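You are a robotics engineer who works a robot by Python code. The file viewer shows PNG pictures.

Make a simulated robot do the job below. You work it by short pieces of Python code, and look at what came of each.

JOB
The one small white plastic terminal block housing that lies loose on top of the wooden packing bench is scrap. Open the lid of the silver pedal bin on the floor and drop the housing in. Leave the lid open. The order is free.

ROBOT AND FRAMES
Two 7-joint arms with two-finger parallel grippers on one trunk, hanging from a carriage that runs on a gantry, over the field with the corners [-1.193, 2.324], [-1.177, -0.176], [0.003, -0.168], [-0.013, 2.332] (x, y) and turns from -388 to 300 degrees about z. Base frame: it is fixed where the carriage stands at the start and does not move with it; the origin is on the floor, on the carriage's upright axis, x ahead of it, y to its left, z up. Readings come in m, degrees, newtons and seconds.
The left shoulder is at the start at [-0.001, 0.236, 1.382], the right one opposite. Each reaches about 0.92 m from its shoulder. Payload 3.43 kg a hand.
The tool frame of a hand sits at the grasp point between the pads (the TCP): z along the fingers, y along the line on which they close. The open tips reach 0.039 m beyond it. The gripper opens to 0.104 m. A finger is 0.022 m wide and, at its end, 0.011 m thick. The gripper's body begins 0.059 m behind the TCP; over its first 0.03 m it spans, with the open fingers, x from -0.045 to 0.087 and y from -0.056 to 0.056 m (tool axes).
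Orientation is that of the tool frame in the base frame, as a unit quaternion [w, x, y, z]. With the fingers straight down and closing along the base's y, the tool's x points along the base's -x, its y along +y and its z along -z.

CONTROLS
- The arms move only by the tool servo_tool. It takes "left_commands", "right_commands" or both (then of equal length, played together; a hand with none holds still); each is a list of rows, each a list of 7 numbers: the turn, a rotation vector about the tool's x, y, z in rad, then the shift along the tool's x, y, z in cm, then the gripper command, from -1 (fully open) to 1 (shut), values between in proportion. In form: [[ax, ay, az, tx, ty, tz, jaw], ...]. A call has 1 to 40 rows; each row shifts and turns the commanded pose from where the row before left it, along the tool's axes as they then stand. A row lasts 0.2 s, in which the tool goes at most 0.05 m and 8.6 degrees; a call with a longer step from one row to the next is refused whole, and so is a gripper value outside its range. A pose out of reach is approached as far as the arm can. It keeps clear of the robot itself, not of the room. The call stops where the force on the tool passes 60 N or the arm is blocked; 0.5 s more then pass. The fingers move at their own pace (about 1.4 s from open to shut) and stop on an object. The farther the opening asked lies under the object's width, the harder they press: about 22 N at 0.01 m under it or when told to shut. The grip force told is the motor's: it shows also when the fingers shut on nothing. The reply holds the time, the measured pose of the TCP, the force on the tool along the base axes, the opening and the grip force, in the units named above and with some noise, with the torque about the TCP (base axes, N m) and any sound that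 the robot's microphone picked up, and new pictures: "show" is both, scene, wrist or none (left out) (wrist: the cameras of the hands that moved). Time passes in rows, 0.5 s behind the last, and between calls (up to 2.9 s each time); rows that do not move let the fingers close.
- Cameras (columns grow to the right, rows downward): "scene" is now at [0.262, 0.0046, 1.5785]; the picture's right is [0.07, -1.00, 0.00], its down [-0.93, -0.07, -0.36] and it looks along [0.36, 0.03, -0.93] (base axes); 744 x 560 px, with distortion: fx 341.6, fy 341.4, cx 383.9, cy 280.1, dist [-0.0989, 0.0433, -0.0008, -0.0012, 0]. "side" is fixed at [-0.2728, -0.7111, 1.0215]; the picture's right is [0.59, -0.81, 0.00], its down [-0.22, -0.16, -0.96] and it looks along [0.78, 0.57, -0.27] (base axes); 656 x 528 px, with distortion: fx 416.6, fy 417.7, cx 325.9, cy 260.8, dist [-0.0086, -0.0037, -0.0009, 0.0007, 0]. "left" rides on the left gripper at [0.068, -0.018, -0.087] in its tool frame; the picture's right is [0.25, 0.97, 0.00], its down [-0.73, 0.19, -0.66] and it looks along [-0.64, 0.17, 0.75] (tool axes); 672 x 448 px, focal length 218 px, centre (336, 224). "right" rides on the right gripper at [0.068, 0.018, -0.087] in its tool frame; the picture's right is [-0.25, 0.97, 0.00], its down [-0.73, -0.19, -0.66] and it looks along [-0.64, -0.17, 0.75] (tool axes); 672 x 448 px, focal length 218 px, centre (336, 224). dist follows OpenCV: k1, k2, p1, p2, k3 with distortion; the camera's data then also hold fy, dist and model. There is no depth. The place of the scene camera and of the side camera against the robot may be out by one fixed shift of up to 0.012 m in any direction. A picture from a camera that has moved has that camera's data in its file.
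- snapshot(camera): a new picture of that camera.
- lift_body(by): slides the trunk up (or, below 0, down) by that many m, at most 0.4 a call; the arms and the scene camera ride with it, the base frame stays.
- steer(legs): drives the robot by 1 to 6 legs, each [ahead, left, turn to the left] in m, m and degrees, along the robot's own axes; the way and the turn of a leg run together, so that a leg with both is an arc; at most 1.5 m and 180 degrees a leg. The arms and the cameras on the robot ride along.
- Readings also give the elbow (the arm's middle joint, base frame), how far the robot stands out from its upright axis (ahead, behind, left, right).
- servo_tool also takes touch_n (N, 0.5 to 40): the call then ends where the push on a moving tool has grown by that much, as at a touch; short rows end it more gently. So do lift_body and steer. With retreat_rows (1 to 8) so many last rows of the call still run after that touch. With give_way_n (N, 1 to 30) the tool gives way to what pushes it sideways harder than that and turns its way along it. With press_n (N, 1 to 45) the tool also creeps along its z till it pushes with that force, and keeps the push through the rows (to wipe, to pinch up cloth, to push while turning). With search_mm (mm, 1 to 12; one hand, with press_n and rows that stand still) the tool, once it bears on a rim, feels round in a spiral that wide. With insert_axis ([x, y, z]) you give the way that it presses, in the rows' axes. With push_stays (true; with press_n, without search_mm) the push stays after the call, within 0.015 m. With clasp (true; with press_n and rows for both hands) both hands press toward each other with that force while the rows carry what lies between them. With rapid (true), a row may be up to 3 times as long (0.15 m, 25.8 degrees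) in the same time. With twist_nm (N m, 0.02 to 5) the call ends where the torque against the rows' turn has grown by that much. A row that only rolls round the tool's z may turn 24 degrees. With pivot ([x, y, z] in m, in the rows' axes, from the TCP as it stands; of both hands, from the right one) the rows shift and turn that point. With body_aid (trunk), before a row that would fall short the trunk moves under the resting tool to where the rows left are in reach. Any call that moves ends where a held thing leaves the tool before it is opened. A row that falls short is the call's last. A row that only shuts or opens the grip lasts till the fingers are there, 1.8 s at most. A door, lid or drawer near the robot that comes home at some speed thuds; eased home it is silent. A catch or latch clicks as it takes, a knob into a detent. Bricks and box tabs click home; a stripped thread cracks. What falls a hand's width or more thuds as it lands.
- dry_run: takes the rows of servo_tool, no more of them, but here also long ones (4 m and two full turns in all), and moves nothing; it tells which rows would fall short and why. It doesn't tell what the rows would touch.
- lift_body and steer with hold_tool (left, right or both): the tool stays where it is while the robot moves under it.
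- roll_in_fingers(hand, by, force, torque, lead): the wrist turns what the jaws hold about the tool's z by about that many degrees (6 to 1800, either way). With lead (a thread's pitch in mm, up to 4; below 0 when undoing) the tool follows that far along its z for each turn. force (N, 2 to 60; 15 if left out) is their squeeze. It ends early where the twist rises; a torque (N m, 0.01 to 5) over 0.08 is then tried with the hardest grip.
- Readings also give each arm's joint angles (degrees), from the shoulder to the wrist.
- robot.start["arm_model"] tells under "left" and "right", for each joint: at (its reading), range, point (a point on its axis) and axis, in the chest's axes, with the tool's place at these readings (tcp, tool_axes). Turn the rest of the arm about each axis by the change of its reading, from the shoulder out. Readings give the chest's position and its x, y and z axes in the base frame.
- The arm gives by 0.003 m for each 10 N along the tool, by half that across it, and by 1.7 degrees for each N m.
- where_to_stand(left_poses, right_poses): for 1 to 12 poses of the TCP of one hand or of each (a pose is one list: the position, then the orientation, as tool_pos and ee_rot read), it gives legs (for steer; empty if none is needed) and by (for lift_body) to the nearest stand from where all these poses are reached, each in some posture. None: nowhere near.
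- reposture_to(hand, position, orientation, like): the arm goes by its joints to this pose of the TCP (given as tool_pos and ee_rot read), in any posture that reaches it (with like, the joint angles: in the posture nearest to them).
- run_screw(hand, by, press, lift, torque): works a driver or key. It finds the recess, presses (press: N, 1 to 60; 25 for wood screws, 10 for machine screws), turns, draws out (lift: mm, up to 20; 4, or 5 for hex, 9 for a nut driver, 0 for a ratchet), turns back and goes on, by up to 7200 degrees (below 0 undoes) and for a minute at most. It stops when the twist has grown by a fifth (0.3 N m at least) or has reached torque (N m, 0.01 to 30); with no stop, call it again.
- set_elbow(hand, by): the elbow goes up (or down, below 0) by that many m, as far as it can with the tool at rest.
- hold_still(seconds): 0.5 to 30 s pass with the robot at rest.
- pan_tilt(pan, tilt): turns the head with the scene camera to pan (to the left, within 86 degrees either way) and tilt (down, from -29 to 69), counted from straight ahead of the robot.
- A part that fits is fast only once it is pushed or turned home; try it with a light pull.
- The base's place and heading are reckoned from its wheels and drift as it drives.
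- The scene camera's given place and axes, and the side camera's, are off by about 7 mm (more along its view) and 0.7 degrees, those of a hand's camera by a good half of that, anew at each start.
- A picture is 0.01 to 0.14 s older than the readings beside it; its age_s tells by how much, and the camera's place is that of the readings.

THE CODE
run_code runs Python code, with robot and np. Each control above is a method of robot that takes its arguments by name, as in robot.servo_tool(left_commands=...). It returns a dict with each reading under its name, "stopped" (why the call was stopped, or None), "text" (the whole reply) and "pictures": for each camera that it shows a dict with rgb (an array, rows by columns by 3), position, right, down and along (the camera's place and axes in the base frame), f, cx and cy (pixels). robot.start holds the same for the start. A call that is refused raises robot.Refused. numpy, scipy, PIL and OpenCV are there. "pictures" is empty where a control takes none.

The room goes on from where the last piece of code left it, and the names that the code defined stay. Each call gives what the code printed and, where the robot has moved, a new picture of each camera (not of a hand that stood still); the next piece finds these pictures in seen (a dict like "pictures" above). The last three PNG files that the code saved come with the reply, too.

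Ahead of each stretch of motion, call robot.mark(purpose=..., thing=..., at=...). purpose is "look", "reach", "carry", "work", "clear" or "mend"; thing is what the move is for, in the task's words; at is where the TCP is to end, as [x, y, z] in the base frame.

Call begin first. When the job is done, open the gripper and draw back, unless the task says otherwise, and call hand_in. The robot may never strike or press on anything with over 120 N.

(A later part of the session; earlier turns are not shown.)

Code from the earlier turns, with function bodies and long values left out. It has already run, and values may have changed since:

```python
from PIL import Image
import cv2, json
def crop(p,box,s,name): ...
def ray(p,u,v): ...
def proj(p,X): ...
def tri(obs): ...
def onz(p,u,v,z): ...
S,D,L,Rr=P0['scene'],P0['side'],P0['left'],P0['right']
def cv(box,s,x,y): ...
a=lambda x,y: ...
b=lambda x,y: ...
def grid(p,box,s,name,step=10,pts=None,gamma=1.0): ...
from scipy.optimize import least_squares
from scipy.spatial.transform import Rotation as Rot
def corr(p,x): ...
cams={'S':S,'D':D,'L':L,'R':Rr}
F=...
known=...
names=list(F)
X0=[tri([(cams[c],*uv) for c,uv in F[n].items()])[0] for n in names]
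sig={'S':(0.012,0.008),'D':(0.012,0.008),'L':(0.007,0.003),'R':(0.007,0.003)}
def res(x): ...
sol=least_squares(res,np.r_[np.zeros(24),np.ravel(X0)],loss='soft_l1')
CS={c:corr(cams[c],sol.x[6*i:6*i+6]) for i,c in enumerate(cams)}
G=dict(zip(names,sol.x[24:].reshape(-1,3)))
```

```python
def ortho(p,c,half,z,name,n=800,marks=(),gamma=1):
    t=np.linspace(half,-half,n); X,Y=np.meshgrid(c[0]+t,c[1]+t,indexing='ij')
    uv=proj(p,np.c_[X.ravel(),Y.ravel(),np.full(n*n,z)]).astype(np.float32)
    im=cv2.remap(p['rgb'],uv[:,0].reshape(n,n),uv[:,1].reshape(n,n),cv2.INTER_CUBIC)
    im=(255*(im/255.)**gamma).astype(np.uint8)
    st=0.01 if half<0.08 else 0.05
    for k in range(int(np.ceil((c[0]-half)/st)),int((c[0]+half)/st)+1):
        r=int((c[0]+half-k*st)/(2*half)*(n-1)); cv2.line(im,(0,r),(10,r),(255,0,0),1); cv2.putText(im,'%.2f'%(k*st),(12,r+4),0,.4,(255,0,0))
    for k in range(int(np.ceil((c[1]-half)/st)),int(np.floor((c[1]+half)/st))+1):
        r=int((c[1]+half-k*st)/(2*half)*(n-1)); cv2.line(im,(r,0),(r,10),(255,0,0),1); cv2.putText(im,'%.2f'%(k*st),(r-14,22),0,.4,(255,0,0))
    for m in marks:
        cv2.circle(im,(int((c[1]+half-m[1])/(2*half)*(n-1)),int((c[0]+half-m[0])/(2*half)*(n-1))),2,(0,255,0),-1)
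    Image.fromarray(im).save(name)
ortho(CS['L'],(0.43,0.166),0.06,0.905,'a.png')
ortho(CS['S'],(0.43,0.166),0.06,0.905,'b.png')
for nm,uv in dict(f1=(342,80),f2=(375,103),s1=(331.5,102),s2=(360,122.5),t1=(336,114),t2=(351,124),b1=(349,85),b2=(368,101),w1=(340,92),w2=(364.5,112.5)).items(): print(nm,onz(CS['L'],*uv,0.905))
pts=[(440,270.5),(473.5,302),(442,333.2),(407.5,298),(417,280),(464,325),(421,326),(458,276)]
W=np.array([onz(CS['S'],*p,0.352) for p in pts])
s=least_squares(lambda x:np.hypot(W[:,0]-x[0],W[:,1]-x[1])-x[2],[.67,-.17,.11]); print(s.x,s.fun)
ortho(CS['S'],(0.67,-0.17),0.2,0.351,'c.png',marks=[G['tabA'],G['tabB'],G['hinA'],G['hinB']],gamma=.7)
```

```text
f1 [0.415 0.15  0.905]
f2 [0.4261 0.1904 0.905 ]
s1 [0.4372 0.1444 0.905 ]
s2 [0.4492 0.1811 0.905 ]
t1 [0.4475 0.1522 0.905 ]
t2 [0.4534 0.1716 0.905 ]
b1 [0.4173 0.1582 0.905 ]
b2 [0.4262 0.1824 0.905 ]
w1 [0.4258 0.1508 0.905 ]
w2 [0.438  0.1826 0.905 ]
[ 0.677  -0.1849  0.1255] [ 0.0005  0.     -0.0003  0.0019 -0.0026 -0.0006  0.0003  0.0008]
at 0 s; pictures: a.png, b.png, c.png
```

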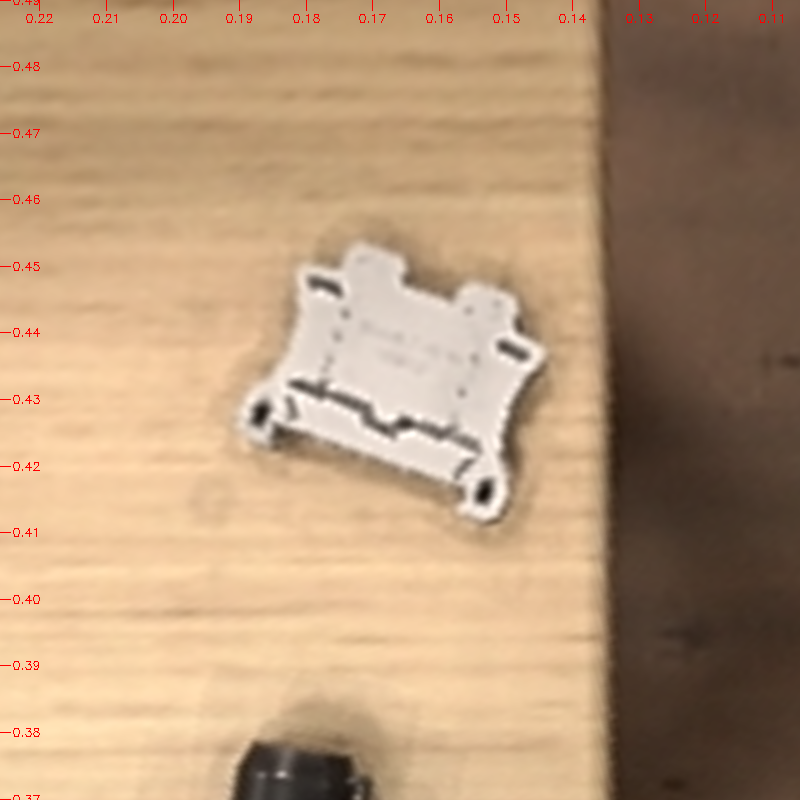

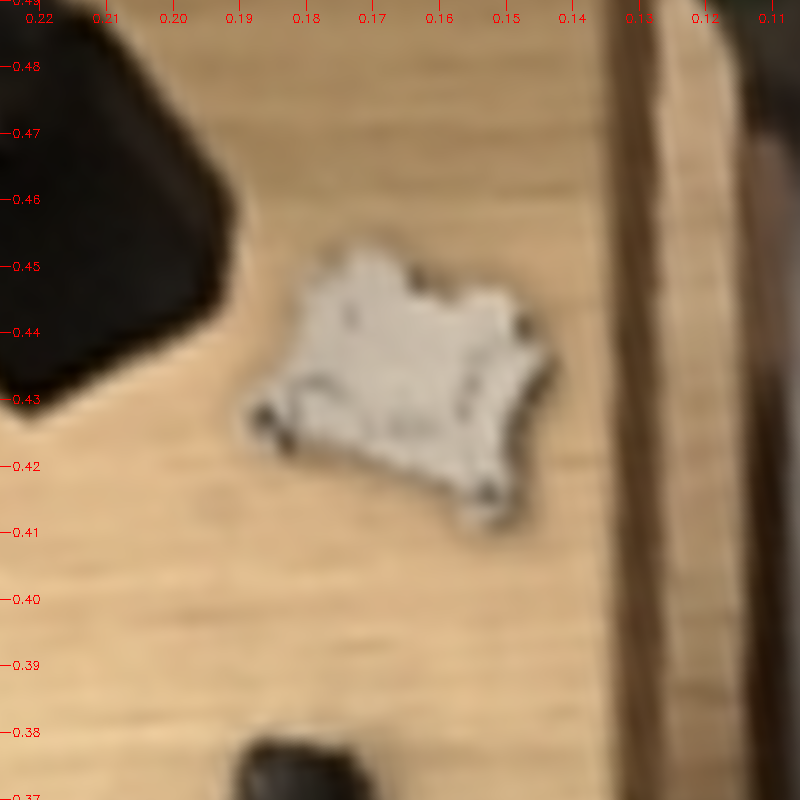

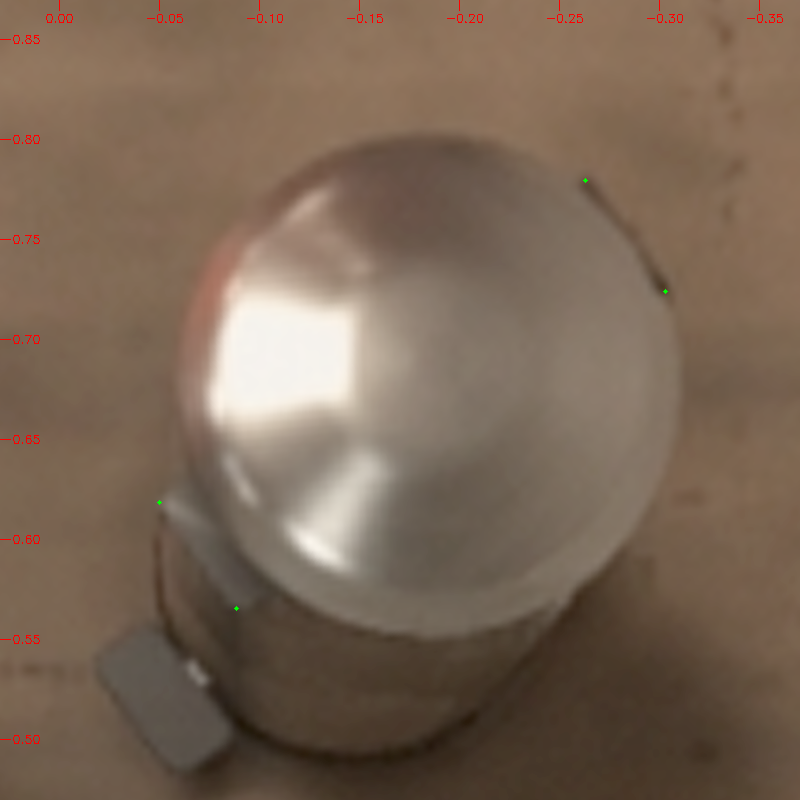

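```python
AM=robot.start['arm_model']
def fk(side,q,full=False):
    m=AM[side]; Rm=np.eye(3); t=np.zeros(3); pts=[]
    for i in range(7):
        p=np.array(m['point'][i]); ax=np.array(m['axis'][i]); ax=ax/np.linalg.norm(ax)
        pts.append(Rm@p+t)
        Ri=Rot.from_rotvec(ax*np.radians(q[i]-m['at'][i])).as_matrix()
        t=Rm@(p-Ri@p)+t; Rm=Rm@Ri
    P=Rm@np.array(m['tcp'])+t; T=Rm@np.array(m['tool_axes']).T
    return (P,T,pts) if full else (P,T)
def Rz(d): return Rot.from_euler('z',d,degrees=True).as_matrix()
def ik(side,P,T,stand,q0,w=0.0002):
    x0,y0,hd,zc=stand; Rb=Rz(hd); Pl=Rb.T@(P-np.array([x0,y0,zc])); Tl=Rb.T@T
    rg=np.array(AM[side]['range'])
    def r(q):
        p,t=fk(side,q); return np.r_[(p-Pl)*10,Rot.from_matrix(t@Tl.T).as_rotvec()*2,(q-q0)*w]
    s=least_squares(r,np.clip(q0,rg[:,0]+.1,rg[:,1]-.1),bounds=(rg[:,0],rg[:,1]))
    return s.x,np.linalg.norm(s.fun[:3])/10,np.degrees(np.linalg.norm(s.fun[3:6])/2)
up=np.array([0,0,1.]); az=np.radians(36.3)
hx=np.array([np.cos(az),np.sin(az),0]); fx=np.array([-np.sin(az),np.cos(az),0])
Cb=np.array([0.677,-0.185,0]); Hg=Cb-0.122*fx+0.349*up
def lidpose(th,beta,sgn=1,w=0.137,u=0.0,z0=0.348,ext=0.05):
    z=np.cos(np.radians(beta))*hx-np.sin(np.radians(beta))*fx; y=sgn*up; x=np.cross(y,z)
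    T=np.c_[x,y,z]; tip=Cb+w*fx+u*hx+z0*up
    Rm=Rot.from_rotvec(hx*np.radians(th)).as_matrix()
    return Hg+Rm@(tip-ext*z-Hg),Rm@T
print(lidpose(0,25),lidpose(100,25))
qR=np.array(AM['right']['at'])
rng=np.random.default_rng(0)
for sgn in (1,-1):
  for stand in [(0,0,30,0.99),(0,0,45,0.99),(0,-0.08,45,0.99)]:
    sols=[]
    for k in range(8):
        q0=np.array([0,20,10,20,rng.uniform(-150,150),rng.uniform(-150,150),rng.uniform(-150,150)])
        q,e,ea=ik('right',*lidpose(0,22,sgn),stand,q0,w=1e-5)
        if e<0.02 and not any(np.abs(q[4:]-s[4:]).max()<30 for s in sols):
            sols.append(q); print(sgn,stand,np.round(q),round(e,4),round(ea,1))
            for th in (25,50,75,100,110):
                q,e,ea=ik('right',*lidpose(th,22,sgn),stand,q); print('      ',th,np.round(q),round(e,4),round(ea,1))
```

```text
(array([ 0.5469, -0.0844,  0.348 ]), array([[-0.1959,  0.    ,  0.9806],
       [ 0.9806,  0.    ,  0.1959],
       [ 0.    ,  1.    ,  0.    ]])) (array([ 0.7409, -0.3486,  0.625 ]), array([[ 0.4338,  0.583 ,  0.687 ],
       [ 0.1234, -0.7937,  0.5957],
       [ 0.8925, -0.1736, -0.4162]]))
1 (0, 0, 30, 0.99) [  14.   -5.   30.    3. -158.  -73.  -71.] 0.0 0.0
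       25 [  16.  -52.   94.    2. -164.  -44.  -59.] 0.0069 4.5
       50 [  37.  -55.   69.   62. -108.   33. -139.] 0.0 0.0
       75 [  51.  -38.   78.   45. -130.   62. -112.] 0.0 0.0
       100 [  60.    5.   56.   22. -134.   82. -102.] 0.0 0.0
       110 [  63.   30.   34.   12. -133.   87. -103.] 0.0 0.0
1 (0, 0, 30, 0.99) [ 14.  -5.  31.   2. -18.  73.  69.] 0.0 0.0
       25 [ 21. -54.  87.  14. -23.  39. 113.] 0.0 0.0
       50 [ 34. -64.  95.  31. -60.  30. 172.] 0.0106 8.1
       75 [ 32. -56.  95.  33. -24.   8. 172.] 0.0373 30.5
       100 [ 60.   5.  58.  19.  93. -82. 124.] 0.0 0.0
       110 [ 63.  30.  35.  10.  98. -86. 127.] 0.0 0.0
1 (0, 0, 30, 0.99) [ 25.  -2. -13.  62. 164. -48. -57.] 0.0163 10.4
       25 [ 21. -21.  -3.  92. 155. -17. -35.] 0.0 0.0
       50 [ 37. -46.  49.  77.  80. -34.  68.] 0.0 0.0
       75 [ 51. -31.  60.  61.  81. -65. 108.] 0.0 0.0
       100 [ 60.   6.  47.  33.  92. -84. 129.] 0.0 0.0
       110 [ 63.  30.  29.  19.  97. -88. 131.] 0.0 0.0
1 (0, 0, 45, 0.99) [ 36. -13.   1.  50. -23.  60.  78.] 0.0 0.0
       25 [ 45. -47.  33.  75. -48.  29. 142.] 0.0 0.0
       50 [ 62. -66.  95.  29. -78.  51. 172.] 0.0221 9.6
       75 [ 73. -41.  95.   2. -81.  70. 172.] 0.0414 31.8
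       100 [ 81.  -1.  74.   4.  96. -87. 119.] 0.0 0.0
       110 [ 83.  24.  48.   2.  99. -93. 126.] 0.0 0.0
1 (0, 0, 45, 0.99) [ 47.  -9. -13.  65. 164. -55. -55.] 0.012 7.0
       25 [ 45. -30.  -1.  96. 140. -26. -18.] 0.0 0.0
       50 [ 62. -41.  26.  98.  83. -46.  70.] 0.0 0.0
       75 [ 74. -25.  37.  84.  85. -76. 113.] 0.0 0.0
       100 [ 81.   6.  32.  55.  96. -94. 136.] 0.0 0.0
       110 [ 83.  24.  22.  38.  99. -97. 139.] 0.0 0.0
1 (0, -0.08, 45, 0.99) [ 13. -13.  37.   2.  -2.  76.  60.] 0.0 0.0
       25 [ 22. -61.  79.  32.   3.  36.  95.] 0.0 0.0
       50 [ 37. -66.  70.  65. -46.  14. 172.] 0.0117 7.6
       75 [ 63. -44.  61.  74.  78. -61. 109.] 0.0 0.0
       100 [ 74. -12.  56.  47.  91. -84. 133.] 0.0 0.0
       110 [ 76.   5.  47.  33.  96. -89. 138.] 0.0 0.0
1 (0, -0.08, 45, 0.99) [  13.   -7.   -2.   47. -141.  -62.  -87.] 0.0 0.0
       25 [  22.  -34.   12.   87. -153.  -20.  -82.] 0.0 0.0
       50 [  44.  -36.   13.  107. -128.   27. -112.] 0.0 0.0
       75 [  63.  -23.   22.  100. -140.   65.  -97.] 0.0 0.0
       100 [  74.    2.   19.   75. -141.   87.  -90.] 0.0 0.0
       110 [  76.   16.   15.   61. -139.   92.  -89.] 0.0 0.0
-1 (0, 0, 30, 0.99) [  14.   -6.   30.    4.  -18.   73. -111.] 0.0 0.0
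       25 [ 21. -54.  84.  19. -23.  37. -66.] 0.0 0.0
       50 [ 37. -65.  95.  38. -92.  32.  23.] 0.0 0.0
       75 [  51.  -42.   95.   26. -124.   59.   61.] 0.0 0.0
       100 [  60.    6.   65.    8. -132.   80.   74.] 0.0 0.0
       110 [  63.   32.   37.    5. -132.   86.   75.] 0.0 0.0
-1 (0, 0, 30, 0.99) [ 25.  -2. -13.  62. 164. -48. 123.] 0.0163 10.4
       25 [ 21. -21.  -3.  92. 155. -17. 145.] 0.0 0.0
       50 [ 29. -66.  95.  34. 148. -21. 172.] 0.0144 10.6
       75 [ 31. -58.  95.  37. 162.  -2. 172.] 0.0373 30.5
       100 [ 38. -30.  95.  16. 164.  23. 172.] 0.0451 47.4
       110 [ 54.  44. -13.  77. 164. 121.  97.] 0.0527 42.5
-1 (0, 0, 45, 0.99) [  36.  -13.    3.   48.  -23.   61. -102.] 0.0 0.0
       25 [ 45. -48.  36.  73. -48.  29. -39.] 0.0 0.0
       50 [  62.  -66.   73.   66. -106.   43.   30.] 0.0 0.0
       75 [  74.  -47.   83.   48. -131.   70.   60.] 0.0 0.0
       100 [  81.   -2.   62.   23. -137.   90.   73.] 0.0 0.0
       110 [  83.   22.   43.   13. -137.   94.   74.] 0.0 0.0
-1 (0, 0, 45, 0.99) [ 47.  -9. -13.  65. 164. -55. 125.] 0.012 7.0
       25 [ 45. -30.  -1.  96. 140. -26. 162.] 0.0 0.0
       50 [ 47. -66.  70.  63. 147. -19. 172.] 0.0237 15.3
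       75 [ 51. -66.  95.  43. 162.  -5. 172.] 0.0463 33.7
       100 [ 76.  36. -13.  89. 164. 137.  75.] 0.0444 36.7
       110 [ 79.  46. -13.  72. 164. 140.  72.] 0.0608 37.7
-1 (0, 0, 45, 0.99) [  36.  -19.   43.    2. -164.  -76.  114.] 0.0003 0.2
       25 [  33.  -66.   95.   12. -164.  -47.  122.] 0.0122 7.1
       50 [  62.  -66.   73.   66. -107.   43.   31.] 0.0 0.0
       75 [  74.  -47.   83.   48. -131.   70.   60.] 0.0 0.0
       100 [  81.   -2.   62.   24. -137.   90.   73.] 0.0 0.0
       110 [  83.   22.   43.   13. -137.   94.   74.] 0.0 0.0
-1 (0, -0.08, 45, 0.99) [  13.  -12.   14.   36. -141.  -64.   95.] 0.0 0.0
       25 [  22.  -43.   31.   75. -155.  -22.  102.] 0.0 0.0
       50 [  44.  -43.   27.   99. -124.   26.   64.] 0.0 0.0
       75 [  63.  -32.   37.   90. -139.   64.   81.] 0.0 0.0
       100 [  74.   -4.   33.   65. -140.   86.   89.] 0.0 0.0
       110 [  76.   11.   27.   51. -138.   91.   89.] 0.0 0.0
-1 (0, -0.08, 45, 0.99) [  13.   -8.    1.   46.    5.   62. -120.] 0.0 0.0
       25 [ 22. -36.  16.  85.  17.  20. -92.] 0.0 0.0
       50 [  44.  -38.   17.  105.   67.  -27. -100.] 0.0 0.0
       75 [ 63. -27.  28.  96.  75. -65. -63.] 0.0 0.0
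       100 [ 74.  -1.  26.  70.  90. -87. -40.] 0.0 0.0
       110 [ 76.  13.  22.  56.  96. -92. -36.] 0.0 0.0
at 0 s; pictures: none, as the robot has not moved
```

```python
def quat(T):
    q=Rot.from_matrix(T).as_quat(); return [q[3],q[0],q[1],q[2]]
def mat(q): return Rot.from_quat([q[1],q[2],q[3],q[0]]).as_matrix()
def tooldir(azd,pitch,roll=0):
    # start pose (fingers down) pitched up so the fingers point 'pitch' degrees below level, toward azimuth azd
    T0=np.array([[-1,0,0],[0,1,0],[0,0,-1.]])
    return Rz(azd)@Rot.from_euler('y',-(90-pitch),degrees=True).as_matrix()@T0@Rz(roll)
for stand in [(0,-0.168,15,0.99),(0,-0.168,20,0.99),(0,-0.168,25,0.99),(0,-0.168,30,0.99),(0,-0.13,20,0.99)]:
  print('STAND',stand)
  for beta in (12,22):
    q=np.array([0,10,10,10,0,60,-120.]); out=[]
    for th in range(0,111,5):
        q,e,ea=ik('right',*lidpose(th,beta,-1),stand,q)
        if th in(0,15,30,50,75,100,110): print('  b',beta,th,np.round(q),round(e,4),round(ea,1))
  for pitch in (45,60):
    T=tooldir(-18,pitch); tip=np.array([0.66,-0.18,0.44])
    q,e,ea=ik('left',tip-0.045*T[:,2],T,stand,np.array([-30,20,20,20,130,60,60.]),w=2e-5); print('  left',pitch,np.round(q),round(e,4),round(ea,1))
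T=tooldir(-18,50)
Lp=[list(np.array([0.66,-0.18,0.44])-0.045*T[:,2])+quat(T)]
Rp=[list(lidpose(t,18,-1)[0])+quat(lidpose(t,18,-1)[1]) for t in (0,30,60,100)]
print(robot.where_to_stand(left_poses=Lp,right_poses=Rp)['text'])
print(robot.where_to_stand(right_poses=Rp)['text'])
```

```text
STAND (0, -0.168, 15, 0.99)
  b 12 0 [ -21.   30.  -13.   19.   -2.   59. -114.] 0.0171 4.4
  b 12 15 [ -19.    7.   -1.   50.    8.   38. -100.] 0.0 0.0
  b 12 30 [-14.  -6.   6.  70.  10.  16. -78.] 0.0 0.0
  b 12 50 [ -4. -32.  64.  41. -55.  14.   5.] 0.0 0.0
  b 12 75 [ 12. -27.  92.   6. -89.  34.  48.] 0.0 0.0
  b 12 100 [  24.    2.   68.    2. -104.   54.   73.] 0.0 0.0
  b 12 110 [  28.   19.   48.    2. -105.   61.   77.] 0.0 0.0
  b 22 0 [ -27.   31.  -13.   19.   17.   61. -126.] 0.0211 5.5
  b 22 15 [ -26.    8.   -0.   50.   37.   42. -126.] 0.0 0.0
  b 22 30 [ -20.   -9.   15.   67.   68.   22. -136.] 0.0 0.0
  b 22 50 [  -8.  -38.   78.   34.  111.    2. -154.] 0.0 0.0
  b 22 75 [  9. -31.  95.  14.  74. -29. -83.] 0.0 0.0
  b 22 100 [ 24.   3.  72.   2.  87. -55. -62.] 0.0 0.0
  b 22 110 [ 28.  22.  50.   2.  93. -64. -57.] 0.0 0.0
  left 45 [-34.  41. -13.  51. 164.  42. 172.] 0.0064 3.8
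  left 60 [-34.  59. -13.  26. 164.  48. 171.] 0.0039 1.7
STAND (0, -0.168, 20, 0.99)
  b 12 0 [ -17.   29.  -13.   19.   -2.   63. -115.] 0.0116 3.1
  b 12 15 [ -15.    2.    1.   54.   11.   37. -102.] 0.0 0.0
  b 12 30 [-10. -10.   8.  73.  13.  17. -81.] 0.0 0.0
  b 12 50 [  1. -37.  65.  45. -55.  14.   5.] 0.0 0.0
  b 12 75 [ 17. -35.  95.  11. -90.  35.  48.] 0.0 0.0
  b 12 100 [  30.   -4.   74.    2. -105.   55.   72.] 0.0 0.0
  b 12 110 [  34.   12.   56.    2. -106.   62.   77.] 0.0 0.0
  b 22 0 [ -23.   30.  -13.   19.   17.   65. -127.] 0.0157 4.2
  b 22 15 [ -22.    3.    1.   54.   39.   42. -128.] 0.0 0.0
  b 22 30 [ -16.  -13.   15.   71.   69.   23. -138.] 0.0 0.0
  b 22 50 [  -4.  -43.   78.   39.  114.    3. -157.] 0.0 0.0
  b 22 75 [ 15. -38.  95.  22.  72. -30. -80.] 0.0 0.0
  b 22 100 [ 30.  -4.  77.   6.  87. -57. -61.] 0.0 0.0
  b 22 110 [ 34.  15.  58.   2.  93. -65. -56.] 0.0 0.0
  left 45 [-38.  46. -13.  44. 164.  39. 172.] 0.0103 4.9
  left 60 [-38.  61. -13.  22. 164.  45. 172.] 0.0148 3.1
STAND (0, -0.168, 25, 0.99)
  b 12 0 [ -13.   27.  -13.   19.   -2.   66. -117.] 0.0066 1.8
  b 12 15 [ -11.   -3.    2.   58.   12.   37. -103.] 0.0 0.0
  b 12 30 [ -5. -14.   8.  76.  14.  17. -82.] 0.0 0.0
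  b 12 50 [  6. -42.  65.  50. -55.  14.   5.] 0.0 0.0
  b 12 75 [ 23. -41.  95.  19. -92.  36.  50.] 0.0 0.0
  b 12 100 [  37.  -10.   80.    2. -105.   57.   71.] 0.0 0.0
  b 12 110 [  41.    6.   63.    2. -107.   64.   77.] 0.0 0.0
  b 22 0 [ -20.   28.  -13.   19.   17.   68. -128.] 0.0107 2.9
  b 22 15 [ -18.   -2.    3.   58.   41.   43. -130.] 0.0 0.0
  b 22 30 [ -12.  -17.   16.   74.   69.   24. -138.] 0.0 0.0
  b 22 50 [   1.  -48.   78.   45.  116.    3. -158.] 0.0 0.0
  b 22 75 [ 21. -45.  95.  29.  72. -32. -79.] 0.0 0.0
  b 22 100 [ 36. -11.  80.  11.  86. -59. -59.] 0.0 0.0
  b 22 110 [ 40.   8.  64.   4.  93. -67. -54.] 0.0 0.0
  left 45 [-42.  50. -13.  37. 164.  36. 172.] 0.0164 6.0
  left 60 [-42.  62. -13.  21. 164.  43. 172.] 0.0261 4.6
STAND (0, -0.168, 30, 0.99)
  b 12 0 [  -9.   25.  -13.   19.   -3.   70. -118.] 0.0019 0.5
  b 12 15 [  -7.   -7.    3.   61.   13.   37. -104.] 0.0 0.0
  b 12 30 [ -1. -18.  10.  78.  14.  17. -83.] 0.0 0.0
  b 12 50 [ 12. -46.  65.  54. -56.  15.   6.] 0.0 0.0
  b 12 75 [ 30. -47.  95.  25. -94.  37.  51.] 0.0 0.0
  b 12 100 [  43.  -16.   83.    7. -107.   59.   72.] 0.0 0.0
  b 12 110 [  47.    0.   68.    2. -109.   66.   77.] 0.0 0.0
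  b 22 0 [ -16.   27.  -13.   19.   16.   72. -129.] 0.0059 1.7
  b 22 15 [ -14.   -6.    4.   61.   42.   43. -131.] 0.0 0.0
  b 22 30 [  -8.  -20.   16.   78.   69.   25. -138.] 0.0 0.0
  b 22 50 [   6.  -53.   78.   50.  115.    2. -158.] 0.0 0.0
  b 22 75 [ 27. -51.  95.  36.  72. -33. -79.] 0.0 0.0
  b 22 100 [ 43. -17.  82.  15.  86. -61. -58.] 0.0 0.0
  b 22 110 [ 47.   2.  68.   7.  93. -69. -53.] 0.0 0.0
  left 45 [-46.  53. -13.  32. 164.  34. 172.] 0.0247 6.8
  left 60 [-46.  62. -13.  21. 164.  41. 172.] 0.0368 6.0
STAND (0, -0.13, 20, 0.99)
  b 12 0 [ -11.   27.  -13.   19.   -9.   66. -112.] 0.0062 1.7
  b 12 15 [-10.  -3.   2.  58.   1.  35. -93.] 0.0 0.0
  b 12 30 [ -4. -14.  10.  74. -11.  16. -58.] 0.0 0.0
  b 12 50 [  7. -39.  63.  49. -71.  19.  17.] 0.0 0.0
  b 12 75 [  23.  -35.   86.   24. -100.   41.   55.] 0.0 0.0
  b 12 100 [  35.   -2.   69.    7. -108.   60.   73.] 0.0 0.0
  b 12 110 [  38.   16.   52.    2. -109.   67.   76.] 0.0 0.0
  b 22 0 [ -19.   28.  -13.   19.   11.   67. -124.] 0.0092 2.5
  b 22 15 [ -17.   -3.    3.   59.   34.   38. -123.] 0.0 0.0
  b 22 30 [ -11.  -18.   18.   73.   62.   17. -130.] 0.0 0.0
  b 22 50 [   2.  -47.   81.   40.   90.   -4. -131.] 0.0 0.0
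  b 22 75 [ 20. -39.  95.  23.  77. -36. -83.] 0.0 0.0
  b 22 100 [ 34.  -1.  74.   5.  88. -61. -62.] 0.0 0.0
  b 22 110 [ 38.  19.  53.   2.  94. -69. -56.] 0.0 0.0
  left 45 [-41.  48. -13.  40. 164.  39. 172.] 0.0177 6.0
  left 60 [-41.  60. -13.  24. 164.  46. 172.] 0.0252 3.1
legs: None
by: None
legs: None
by: None
at 0 s; pictures: scene, side
```

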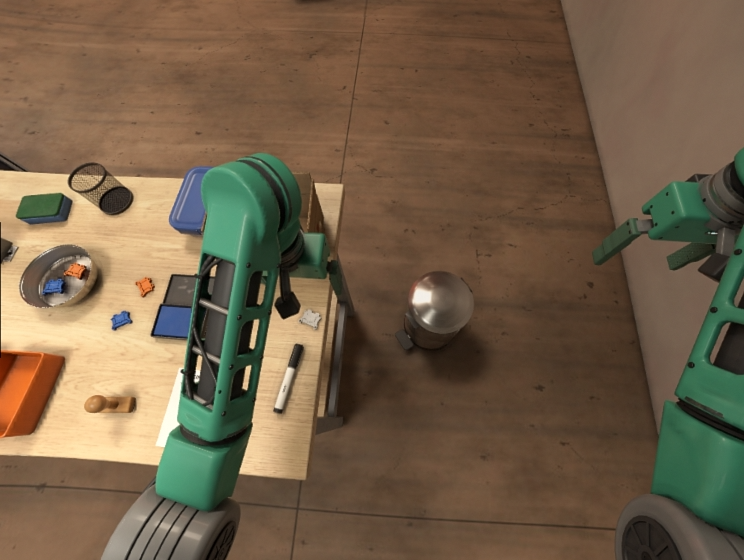

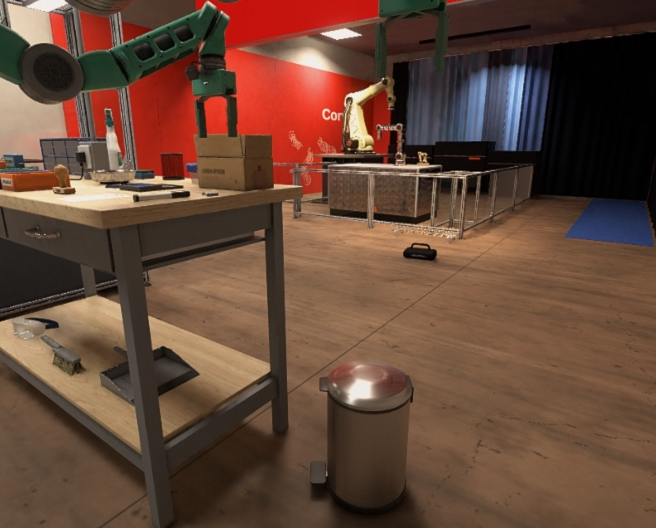

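```python
def P7(PT): return [float(v) for v in PT[0]]+[float(v) for v in quat(PT[1])]
def wts(**k): return robot.where_to_stand(**k)['text'].replace('\n',' ')
for t in (0,15,30,60,100):
    print(t,wts(right_poses=[P7(lidpose(t,18,-1))]),'|',wts(right_poses=[P7(lidpose(t,18,1))]))
tip=Cb+0.137*fx+0.348*up
for pitch in (10,20,30,45,60):
    T=tooldir(22,pitch,-90); print('pitch',pitch,wts(right_poses=[P7((tip-0.05*T[:,2],T))]), '| left', wts(left_poses=[P7((tip-0.05*T[:,2],T))]))
print('left drop',wts(left_poses=Lp))
```

```text
0 legs: None by: None | legs: None by: None
15 legs: [[0.0, 0.0, 60.0]] by: -0.3 | legs: [[0.0, 0.0, 60.0]] by: -0.3
30 legs: [[0.0, 0.0, 60.0]] by: -0.3 | legs: [[0.0, 0.0, 60.0]] by: -0.3
60 legs: [[0.0, 0.0, 30.0]] by: -0.3 | legs: [[0.0, 0.0, 30.0]] by: -0.3
100 legs: [[-0.0052, -0.1684, 0.0], [0.0, 0.0, 60.0]] by: -0.3 | legs: [[-0.0052, -0.1684, 0.0], [0.0, 0.0, 60.0]] by: -0.3
pitch 10 legs: None by: None | left legs: None by: None
pitch 20 legs: [[0.0, 0.0, 60.0]] by: -0.3 | left legs: [[0.0, -0.075, 0.0], [0.0, 0.0, -90.0]] by: -0.3
pitch 30 legs: [[0.0, 0.0, 60.0]] by: -0.3 | left legs: [[0.0, -0.15, 0.0], [0.0, 0.0, -60.0]] by: -0.3
pitch 45 legs: [[0.0, 0.0, 60.0]] by: -0.3 | left legs: [[0.0, -0.075, 0.0], [0.0, 0.0, -90.0]] by: -0.3
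pitch 60 legs: [[0.0, 0.0, 60.0]] by: -0.3 | left legs: [[0.0, 0.0, -90.0]] by: -0.3
left drop legs: [[0.0, -0.075, 0.0], [0.0, 0.0, -60.0]] by: -0.3
at 0 s; pictures: scene, side
```

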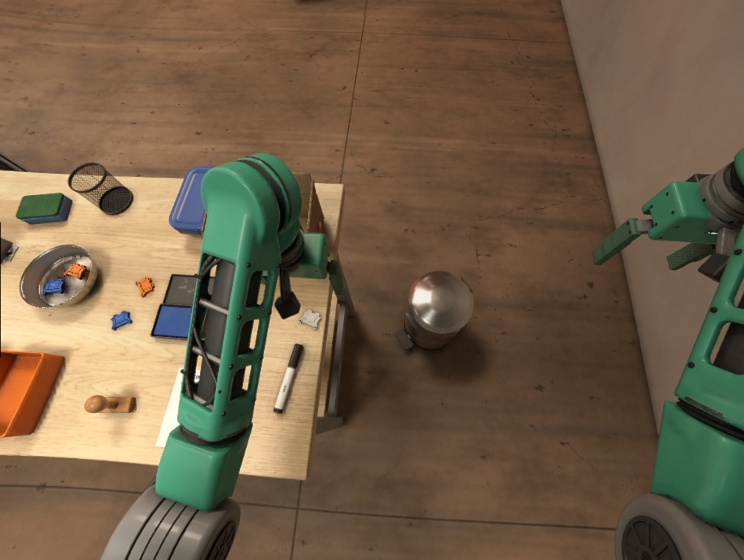

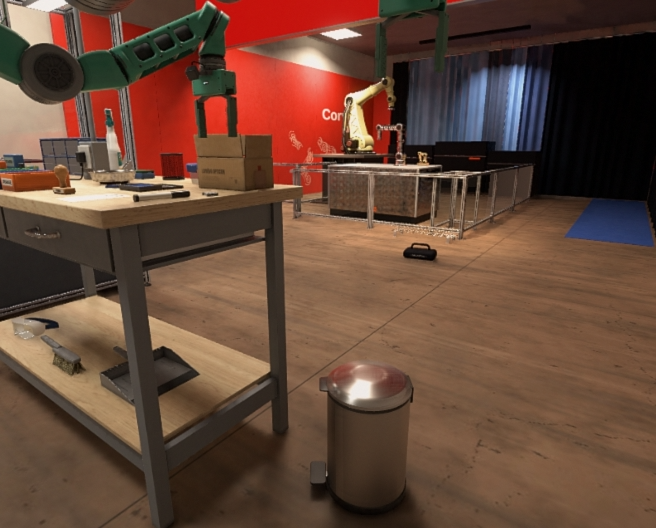

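```python
from scipy.spatial.transform import Slerp
def pose(r,side): return np.array(r[side+'_tool_pos'],float),mat(r[side+'_ee_rot'])
def jaw(g): return float(np.clip(1-g/0.052,-1,1))
def mkrows(start,seq):
    P,T=start; rows=[]
    for P2,T2,g in seq:
        rv=Rot.from_matrix(T.T@T2).as_rotvec(); sh=T.T@(np.array(P2)-P)*100
        rows.append([float(v) for v in (*rv,*sh,jaw(g))]); P,T=np.array(P2),T2
    return rows
def ease(n):
    t=np.arange(1,n+1)/n; return 0.5*t+0.5*(t*t*(3-2*t))
def line(A,B,n,g0,g1=None):
    g1=g0 if g1 is None else g1
    sl=Slerp([0,1],Rot.from_matrix([A[1],B[1]]))
    return [(A[0]+(B[0]-A[0])*s,sl(min(s,1)).as_matrix(),g0+(g1-g0)*s) for s in ease(n)]
def lp(th,beta,gam,w=0.139,u=0.0,z0=0.348,ext=0.05):
    T=tooldir(np.degrees(az)-beta,gam,-90); tip=Cb+w*fx+u*hx+z0*up
    Rm=Rot.from_rotvec(hx*np.radians(th)).as_matrix()
    return Hg+Rm@(tip-ext*T[:,2]-Hg),Rm@T
print(lp(0,22,0)[1],lidpose(0,22,-1)[1])
def wd(side,q):
    p=fk(side,q,True)[2]; return np.linalg.norm(p[5]-p[1])
print('max wrist reach',wd('right',[0,30,-13,19,0,0,0]))
for stand in [(0,-0.165,8,0.99),(0,-0.165,12,0.99)]:
  print('STAND',stand)
  q=np.array([0,10,10,10,0,60,-120.])
  for th in range(0,111,5):
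    gam=24*max(0,1-th/30)
    q,e,ea=ik('right',*lp(th,8,gam),stand,q)
    if th%10==0: print('  ',th,np.round(q),round(e,4),round(ea,1),round(wd('right',q),3))
  for azd,pitch,roll in ((-18,30,0),(-10,40,0),(-10,50,0),(-5,45,0)):
    T=tooldir(azd,pitch,roll); tip=np.array([0.665,-0.18,0.44])
    for q0 in ([-30,20,20,20,100,60,100.],[-30,20,20,20,-30,30,0.]):
      q,e,ea=ik('left',tip-0.05*T[:,2],T,stand,np.array(q0),w=2e-5); print('  left',azd,pitch,np.round(q),round(e,4),round(ea,1),round(wd('left',q),3))
cmdL=pose(robot.start,'left'); cmdR=pose(robot.start,'right')
Tg=tooldir(-17.5,90)
seq=line(cmdL,(np.array([0.4325,0.166,0.985]),Tg),6,0.104,0.062)
print(robot.dry_run(left_commands=mkrows(cmdL,seq+[(np.array([0.4325,0.166,0.945]),Tg,0.062)]))['text'])
```

```text
[[ 0.247 -0.     0.969]
 [-0.969  0.     0.247]
 [-0.    -1.    -0.   ]] [[ 0.247  0.     0.969]
 [-0.969  0.     0.247]
 [ 0.    -1.     0.   ]]
max wrist reach 0.7062565849680738
STAND (0, -0.165, 8, 0.99)
   0 [ -23.    7.   38.    2.    2.   22. -102.] 0.0 0.0 0.672
   10 [-21.  -3.  49.   4. -13.  27. -82.] 0.0 0.0 0.653
   20 [-19.  -9.  56.   5. -18.  33. -70.] 0.0 0.0 0.639
   30 [-18. -13.  60.   7. -17.  37. -64.] 0.0 0.0 0.629
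   40 [-13. -20.  73.   4. -27.  33. -43.] 0.0 0.0 0.6
   50 [ -8. -23.  82.   2. -42.  31. -18.] 0.0 0.0 0.581
   60 [ -3. -22.  85.   2. -60.  32.   8.] 0.0 0.0 0.572
   70 [  2. -18.  84.   2. -75.  36.  29.] 0.0 0.0 0.575
   80 [  8. -11.  79.   2. -86.  41.  46.] 0.0 0.0 0.588
   90 [ 12.  -1.  70.   2. -93.  48.  58.] 0.0 0.0 0.612
   100 [ 17.  13.  55.   2. -96.  54.  66.] 0.0 0.0 0.643
   110 [ 20.  32.  31.   2. -97.  60.  69.] 0.0 0.0 0.681
  left -18 30 [-29.  28. -13.  66. 164.  32. 172.] 0.0137 10.7 0.647
  left -18 30 [-28.  12.  37.  18. -14.  -8.  19.] 0.0 0.0 0.661
  left -10 40 [-28.  32. -13.  64. 164.  44. 172.] 0.0135 9.7 0.652
  left -10 40 [-31.  17.  37.  18. -19. -28.  39.] 0.0 0.0 0.662
  left -10 50 [-28.  39. -13.  57. 164.  52. 172.] 0.0074 6.2 0.667
  left -10 50 [-30.  27.  39.   2.  -7. -35.  32.] 0.0 0.0 0.671
  left -5 45 [-28.  35. -13.  62. 164.  51. 172.] 0.0153 12.1 0.658
  left -5 45 [-32.  22.  36.  13. -19. -35.  47.] 0.0 0.0 0.669
STAND (0, -0.165, 12, 0.99)
   0 [ -20.   -0.   42.    7.    6.   20. -104.] 0.0 0.0 0.663
   10 [-18.  -9.  50.  11. -11.  24. -82.] 0.0 0.0 0.644
   20 [-16. -15.  56.  13. -16.  30. -70.] 0.0 0.0 0.63
   30 [-14. -18.  59.  16. -15.  35. -64.] 0.0 0.0 0.619
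   40 [-10. -26.  71.  15. -27.  30. -41.] 0.0 0.0 0.59
   50 [ -5. -29.  84.   7. -42.  30. -17.] 0.0 0.0 0.57
   60 [  1. -28.  90.   2. -59.  32.   6.] 0.0 0.0 0.56
   70 [  7. -24.  89.   2. -74.  36.  28.] 0.0 0.0 0.562
   80 [ 12. -17.  84.   2. -86.  42.  45.] 0.0 0.0 0.575
   90 [ 17.  -6.  75.   2. -93.  48.  57.] 0.0 0.0 0.598
   100 [ 21.   7.  61.   2. -97.  55.  66.] 0.0 0.0 0.63
   110 [ 25.  25.  41.   2. -98.  61.  71.] 0.0 0.0 0.668
  left -18 30 [-32.  31. -13.  62. 164.  31. 172.] 0.015 11.1 0.657
  left -18 30 [-31.  18.  34.  12. -14.  -6.  17.] 0.0 0.0 0.672
  left -10 40 [-32.  36. -13.  59. 164.  43. 172.] 0.0149 9.8 0.662
  left -10 40 [-34.  23.  32.  15. -19. -25.  38.] 0.0 0.0 0.673
  left -10 50 [-32.  42. -13.  52. 164.  50. 172.] 0.0091 6.2 0.677
  left -10 50 [-34.  35.  30.   2.  -7. -33.  31.] 0.0 0.0 0.683
  left -5 45 [-31.  39. -13.  57. 164.  49. 172.] 0.0168 12.0 0.668
  left -5 45 [-36.  29.  29.  11. -20. -33.  47.] 0.0 0.0 0.68
every row is in reach
at 0 s; pictures: scene, side
```

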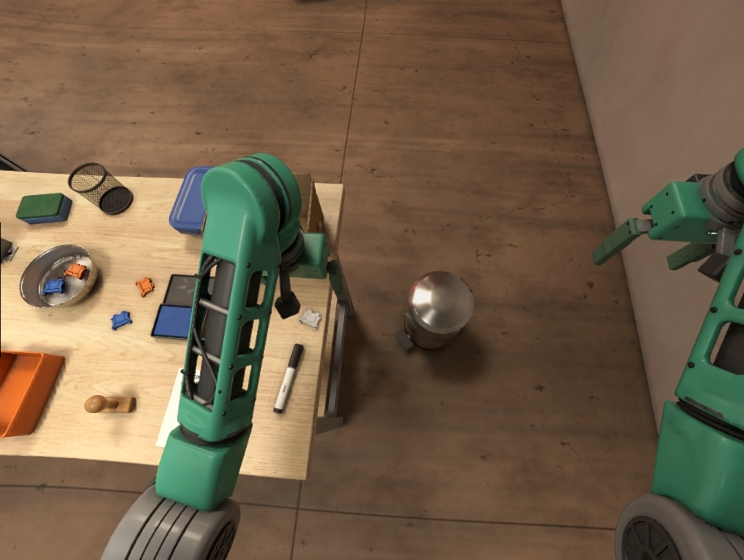

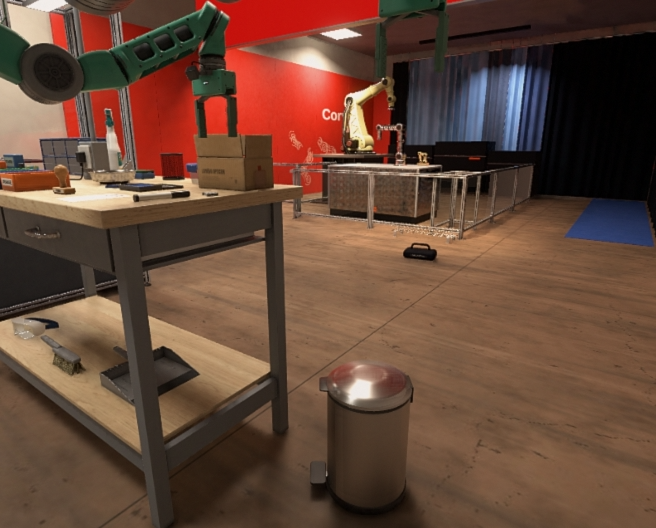

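```python
def show(r):
    print(r['text'])
robot.mark(purpose='reach',thing='white terminal block housing',at=[0.4325,0.166,0.985])
r=robot.servo_tool(left_commands=mkrows(cmdL,seq),show='both'); show(r)
cmdL=(seq[-1][0],seq[-1][1])
```

```text
time: 1.7
left_tool_pos: [0.4333, 0.1666, 0.9848]
left_ee_rot: [0.002, 0.151, 0.988, 0.001]
left_ft_force: [0.1, 0.3, 0.4]
left_wrist_torque: [0.01, 0.01, 0.01]
left_finger_gap: 0.0617
left_grasp_force: 0.1
left_joint angles: [-9.1, -18.0, 51.1, 75.5, 126.8, 138.9, 118.6]
left_elbow: [0.0704, 0.2277, 1.1168]
right_tool_pos: [0.4869, -0.3535, 1.1885]
right_ee_rot: [0.0, 0.0, 1.0, 0.0]
right_ft_force: [-0.4, 0.0, -0.2]
right_wrist_torque: [0.02, 0.01, 0.0]
right_finger_gap: 0.104
right_grasp_force: 0.0
right_joint angles: [13.5, -3.2, 93.3, 27.8, 106.0, 163.6, 92.6]
right_elbow: [0.1477, -0.2742, 1.258]
left joints allow a turn about the tool's z of: [300.0, -60.0]
trunk travel left (down, up): [-0.395, 0.245]
robot x, y, heading: [-0.0011, 0.0013, 0.0]
stands out: [0.539, 0.129, 0.317, 0.419]
chest position: [-0.0015, 0.0007, 1.3833]
chest axes: [[1.0, 0.0, -0.0001], [0.0, 1.0, 0.0], [0.0001, 0.0, 1.0]]
head pan, tilt: [4.2, 68.8]
at 2 s; pictures: scene, left, side
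```

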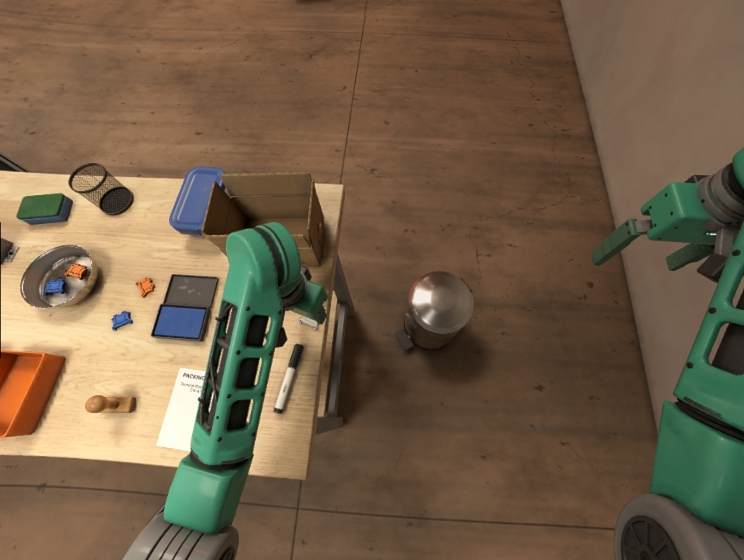

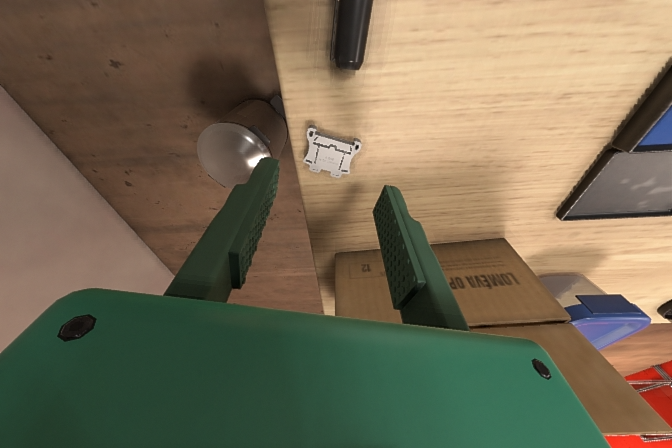

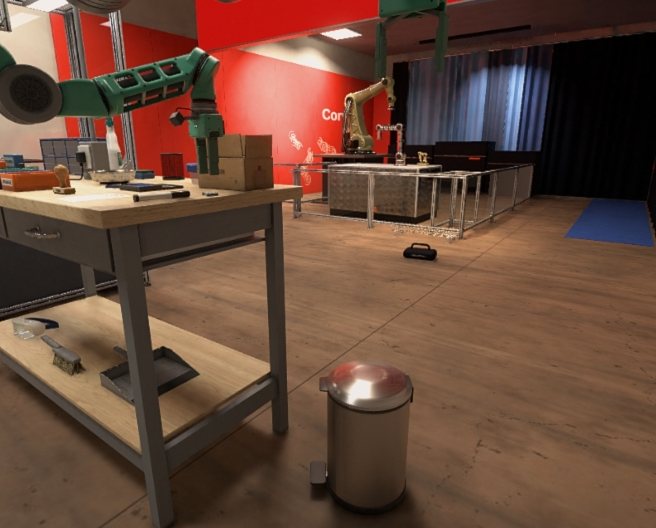

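```python
r1=r; L1=seen['left']; D1=seen['side']
def handcorr(p,Tnow,x,T0):
    Rr_=Tnow@T0.T; return corr(p,np.r_[Rr_@x[:3],Rr_@x[3:]])
T0=mat([0,0,1,0]); xL=sol.x[12:18]; xR=sol.x[18:24]
L1c=handcorr(L1,pose(r1,'left')[1],xL,T0); D1c=corr(D1,sol.x[6:12])
grid(D1,(170,140,250,210),12,'a.png',step=5,gamma=.7)
grid(L1,(240,110,420,230),6,'b.png')
ortho(L1c,(0.43,0.166),0.06,0.905,'c.png')
print(onz(L1c,330,154,0.905))
for e in (0.039,0.045,0.05,0.055):
    P,T=pose(r1,'left'); print(e,proj(D1c,[P+T@[0,s*0.036,e] for s in(1,-1)]).ravel(), proj(L1c,[P+T@[0.011,s*0.031,e] for s in(1,-1)]).ravel())
P,T=pose(robot.start,'left'); print(proj(CS['L'],[P+T@[0.011,s*0.052,0.039] for s in(1,-1)]).ravel())
```

```text
[0.434  0.1654 0.905 ]
0.039 [203.2199 175.5135 213.9724 177.314 ] [381.8497 174.9767 285.161  151.519 ]
0.045 [203.4021 177.8297 214.1476 179.7506] [380.3394 170.6248 286.7963 147.6132]
0.05 [203.5535 179.7547 214.2931 181.7753] [379.1512 167.2009 288.077  144.5543]
0.055 [203.7046 181.675  214.4384 183.7948] [378.0218 163.9468 289.2894 141.6585]
[411.063  182.2607 245.394  142.0098]
at 2 s; pictures: a.png, b.png, c.png
```

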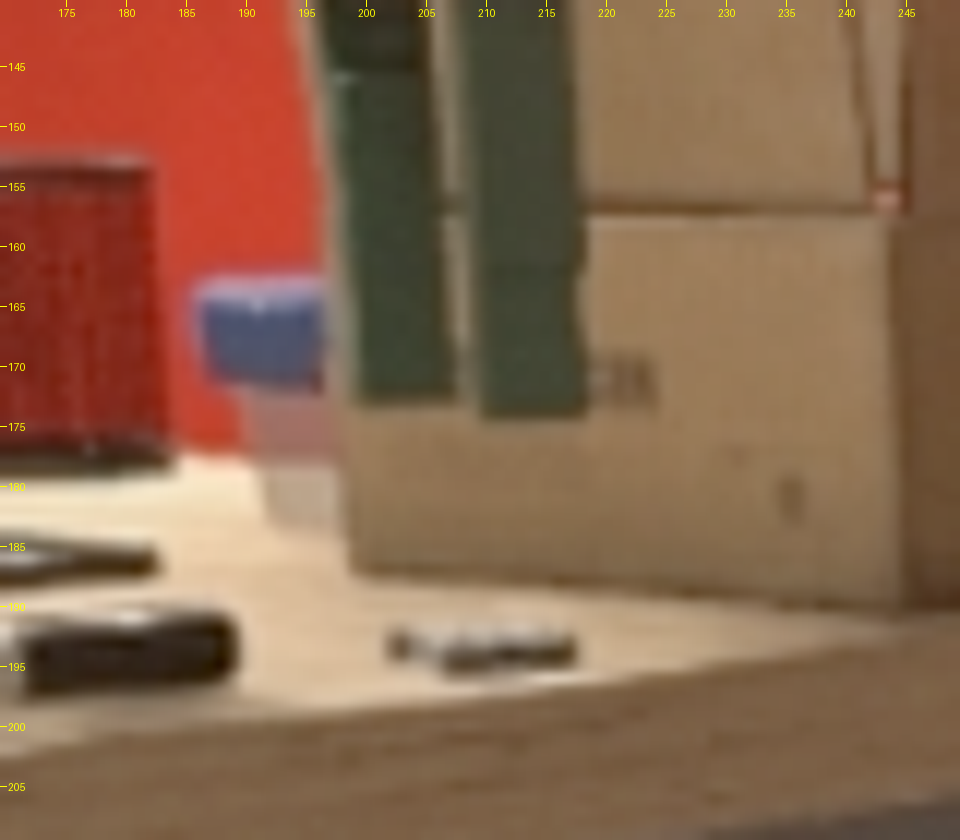

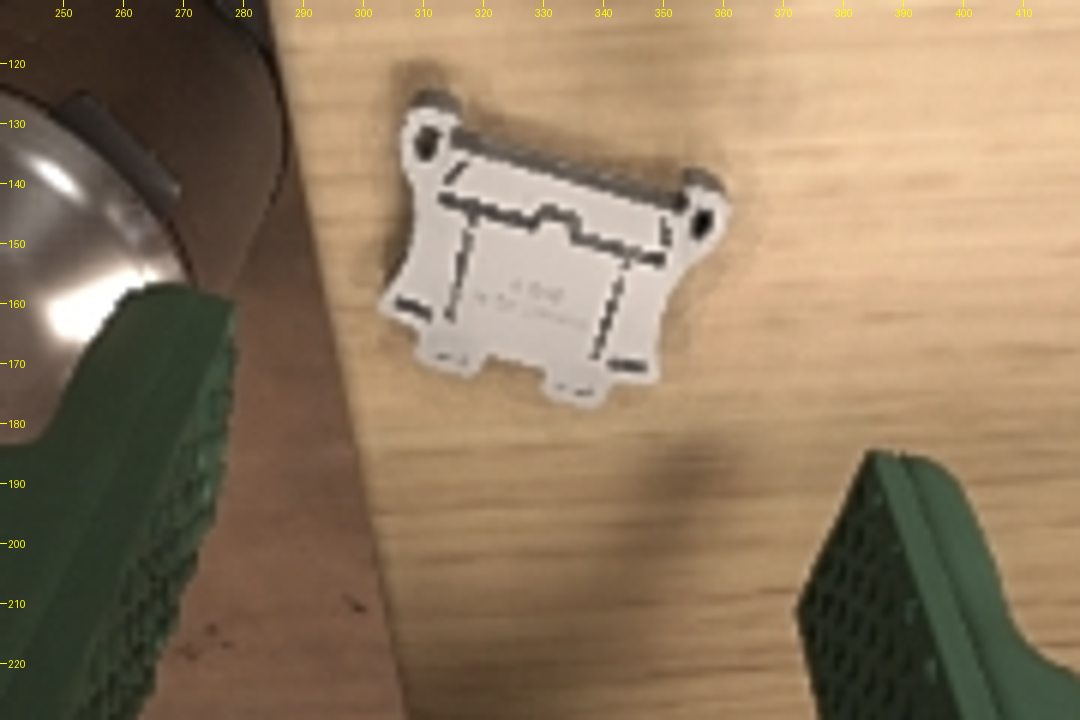

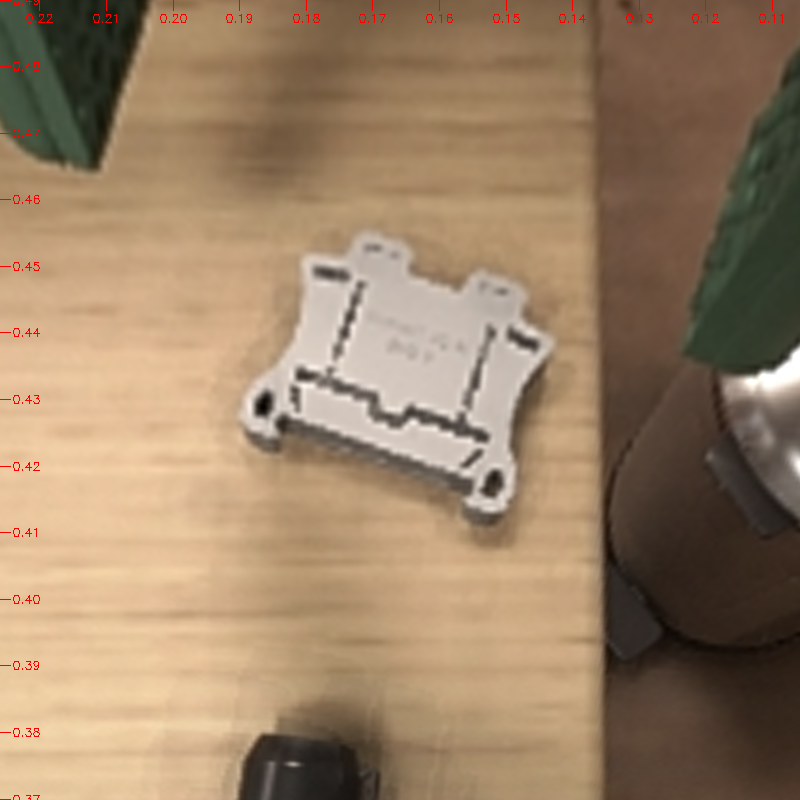

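```python
robot.mark(purpose='reach',thing='white terminal block housing',at=[0.4328,0.1657,0.928])
B=(np.array([0.4325,0.1655,0.939]),Tg)
seq=line(cmdL,B,4,0.058,0.052)
r=robot.servo_tool(left_commands=mkrows(cmdL,seq)); cmdL=B
print(r['left_tool_pos'],r['left_ft_force'],r['left_finger_gap'],r['stopped'])
if r['stopped'] is None and abs(r['left_ft_force'][2])<2:
    r=robot.servo_tool(left_commands=[[0,0,0,0,0,0.15,jaw(0.052)]]*11,touch_n=2.0,show='both'); show(r)
    grid(r['pictures']['left'],(250,130,410,270),6,'a.png')
    grid(r['pictures']['side'],(170,150,250,210),12,'b.png',step=5,gamma=.7)
```

```text
[0.4329, 0.1642, 0.9381] [0.3, -0.1, 0.5] 0.0521 None
time: 6.2
left_tool_pos: [0.4338, 0.1651, 0.9303]
left_ee_rot: [-0.001, 0.151, 0.989, 0.0]
left_ft_force: [0.8, 0.2, 0.5]
left_wrist_torque: [0.02, -0.01, 0.03]
left_finger_gap: 0.0521
left_grasp_force: 0.1
left_joint angles: [-9.2, -15.4, 42.7, 74.9, 134.1, 128.4, 125.9]
left_elbow: [0.0619, 0.2273, 1.1012]
right_tool_pos: [0.487, -0.3535, 1.1885]
right_ee_rot: [0.0, 0.0, 1.0, 0.0]
right_ft_force: [0.0, -0.1, -0.4]
right_wrist_torque: [0.04, -0.02, 0.01]
right_finger_gap: 0.104
right_grasp_force: 0.1
right_joint angles: [13.5, -3.2, 93.3, 27.8, 106.0, 163.6, 92.6]
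right_elbow: [0.1477, -0.272, 1.2595]
left joints allow a turn about the tool's z of: [310.0, -50.0]
trunk travel left (down, up): [-0.397, 0.243]
robot x, y, heading: [-0.0011, 0.0013, 0.0]
stands out: [0.539, 0.12, 0.317, 0.419]
chest position: [-0.0014, 0.0007, 1.3832]
chest axes: [[1.0, 0.0, 0.0], [0.0, 1.0, 0.0], [0.0, 0.0, 1.0]]
head pan, tilt: [4.2, 68.8]
stopped in row 8 (left hand): the force on the tool changed by as much as was asked; the commanded pose now lies on the row's line, as far along as the tool got
Traceback (most recent call last):
  File "code13", line 10, in <module>
    grid(r['pictures']['side'],(170,150,250,210),12,'b.png',step=5,gamma=.7)
         ~~~~~~~~~~~~~^^^^^^^^
KeyError: 'side'
at 6 s; pictures: scene, left, side, a.png
```

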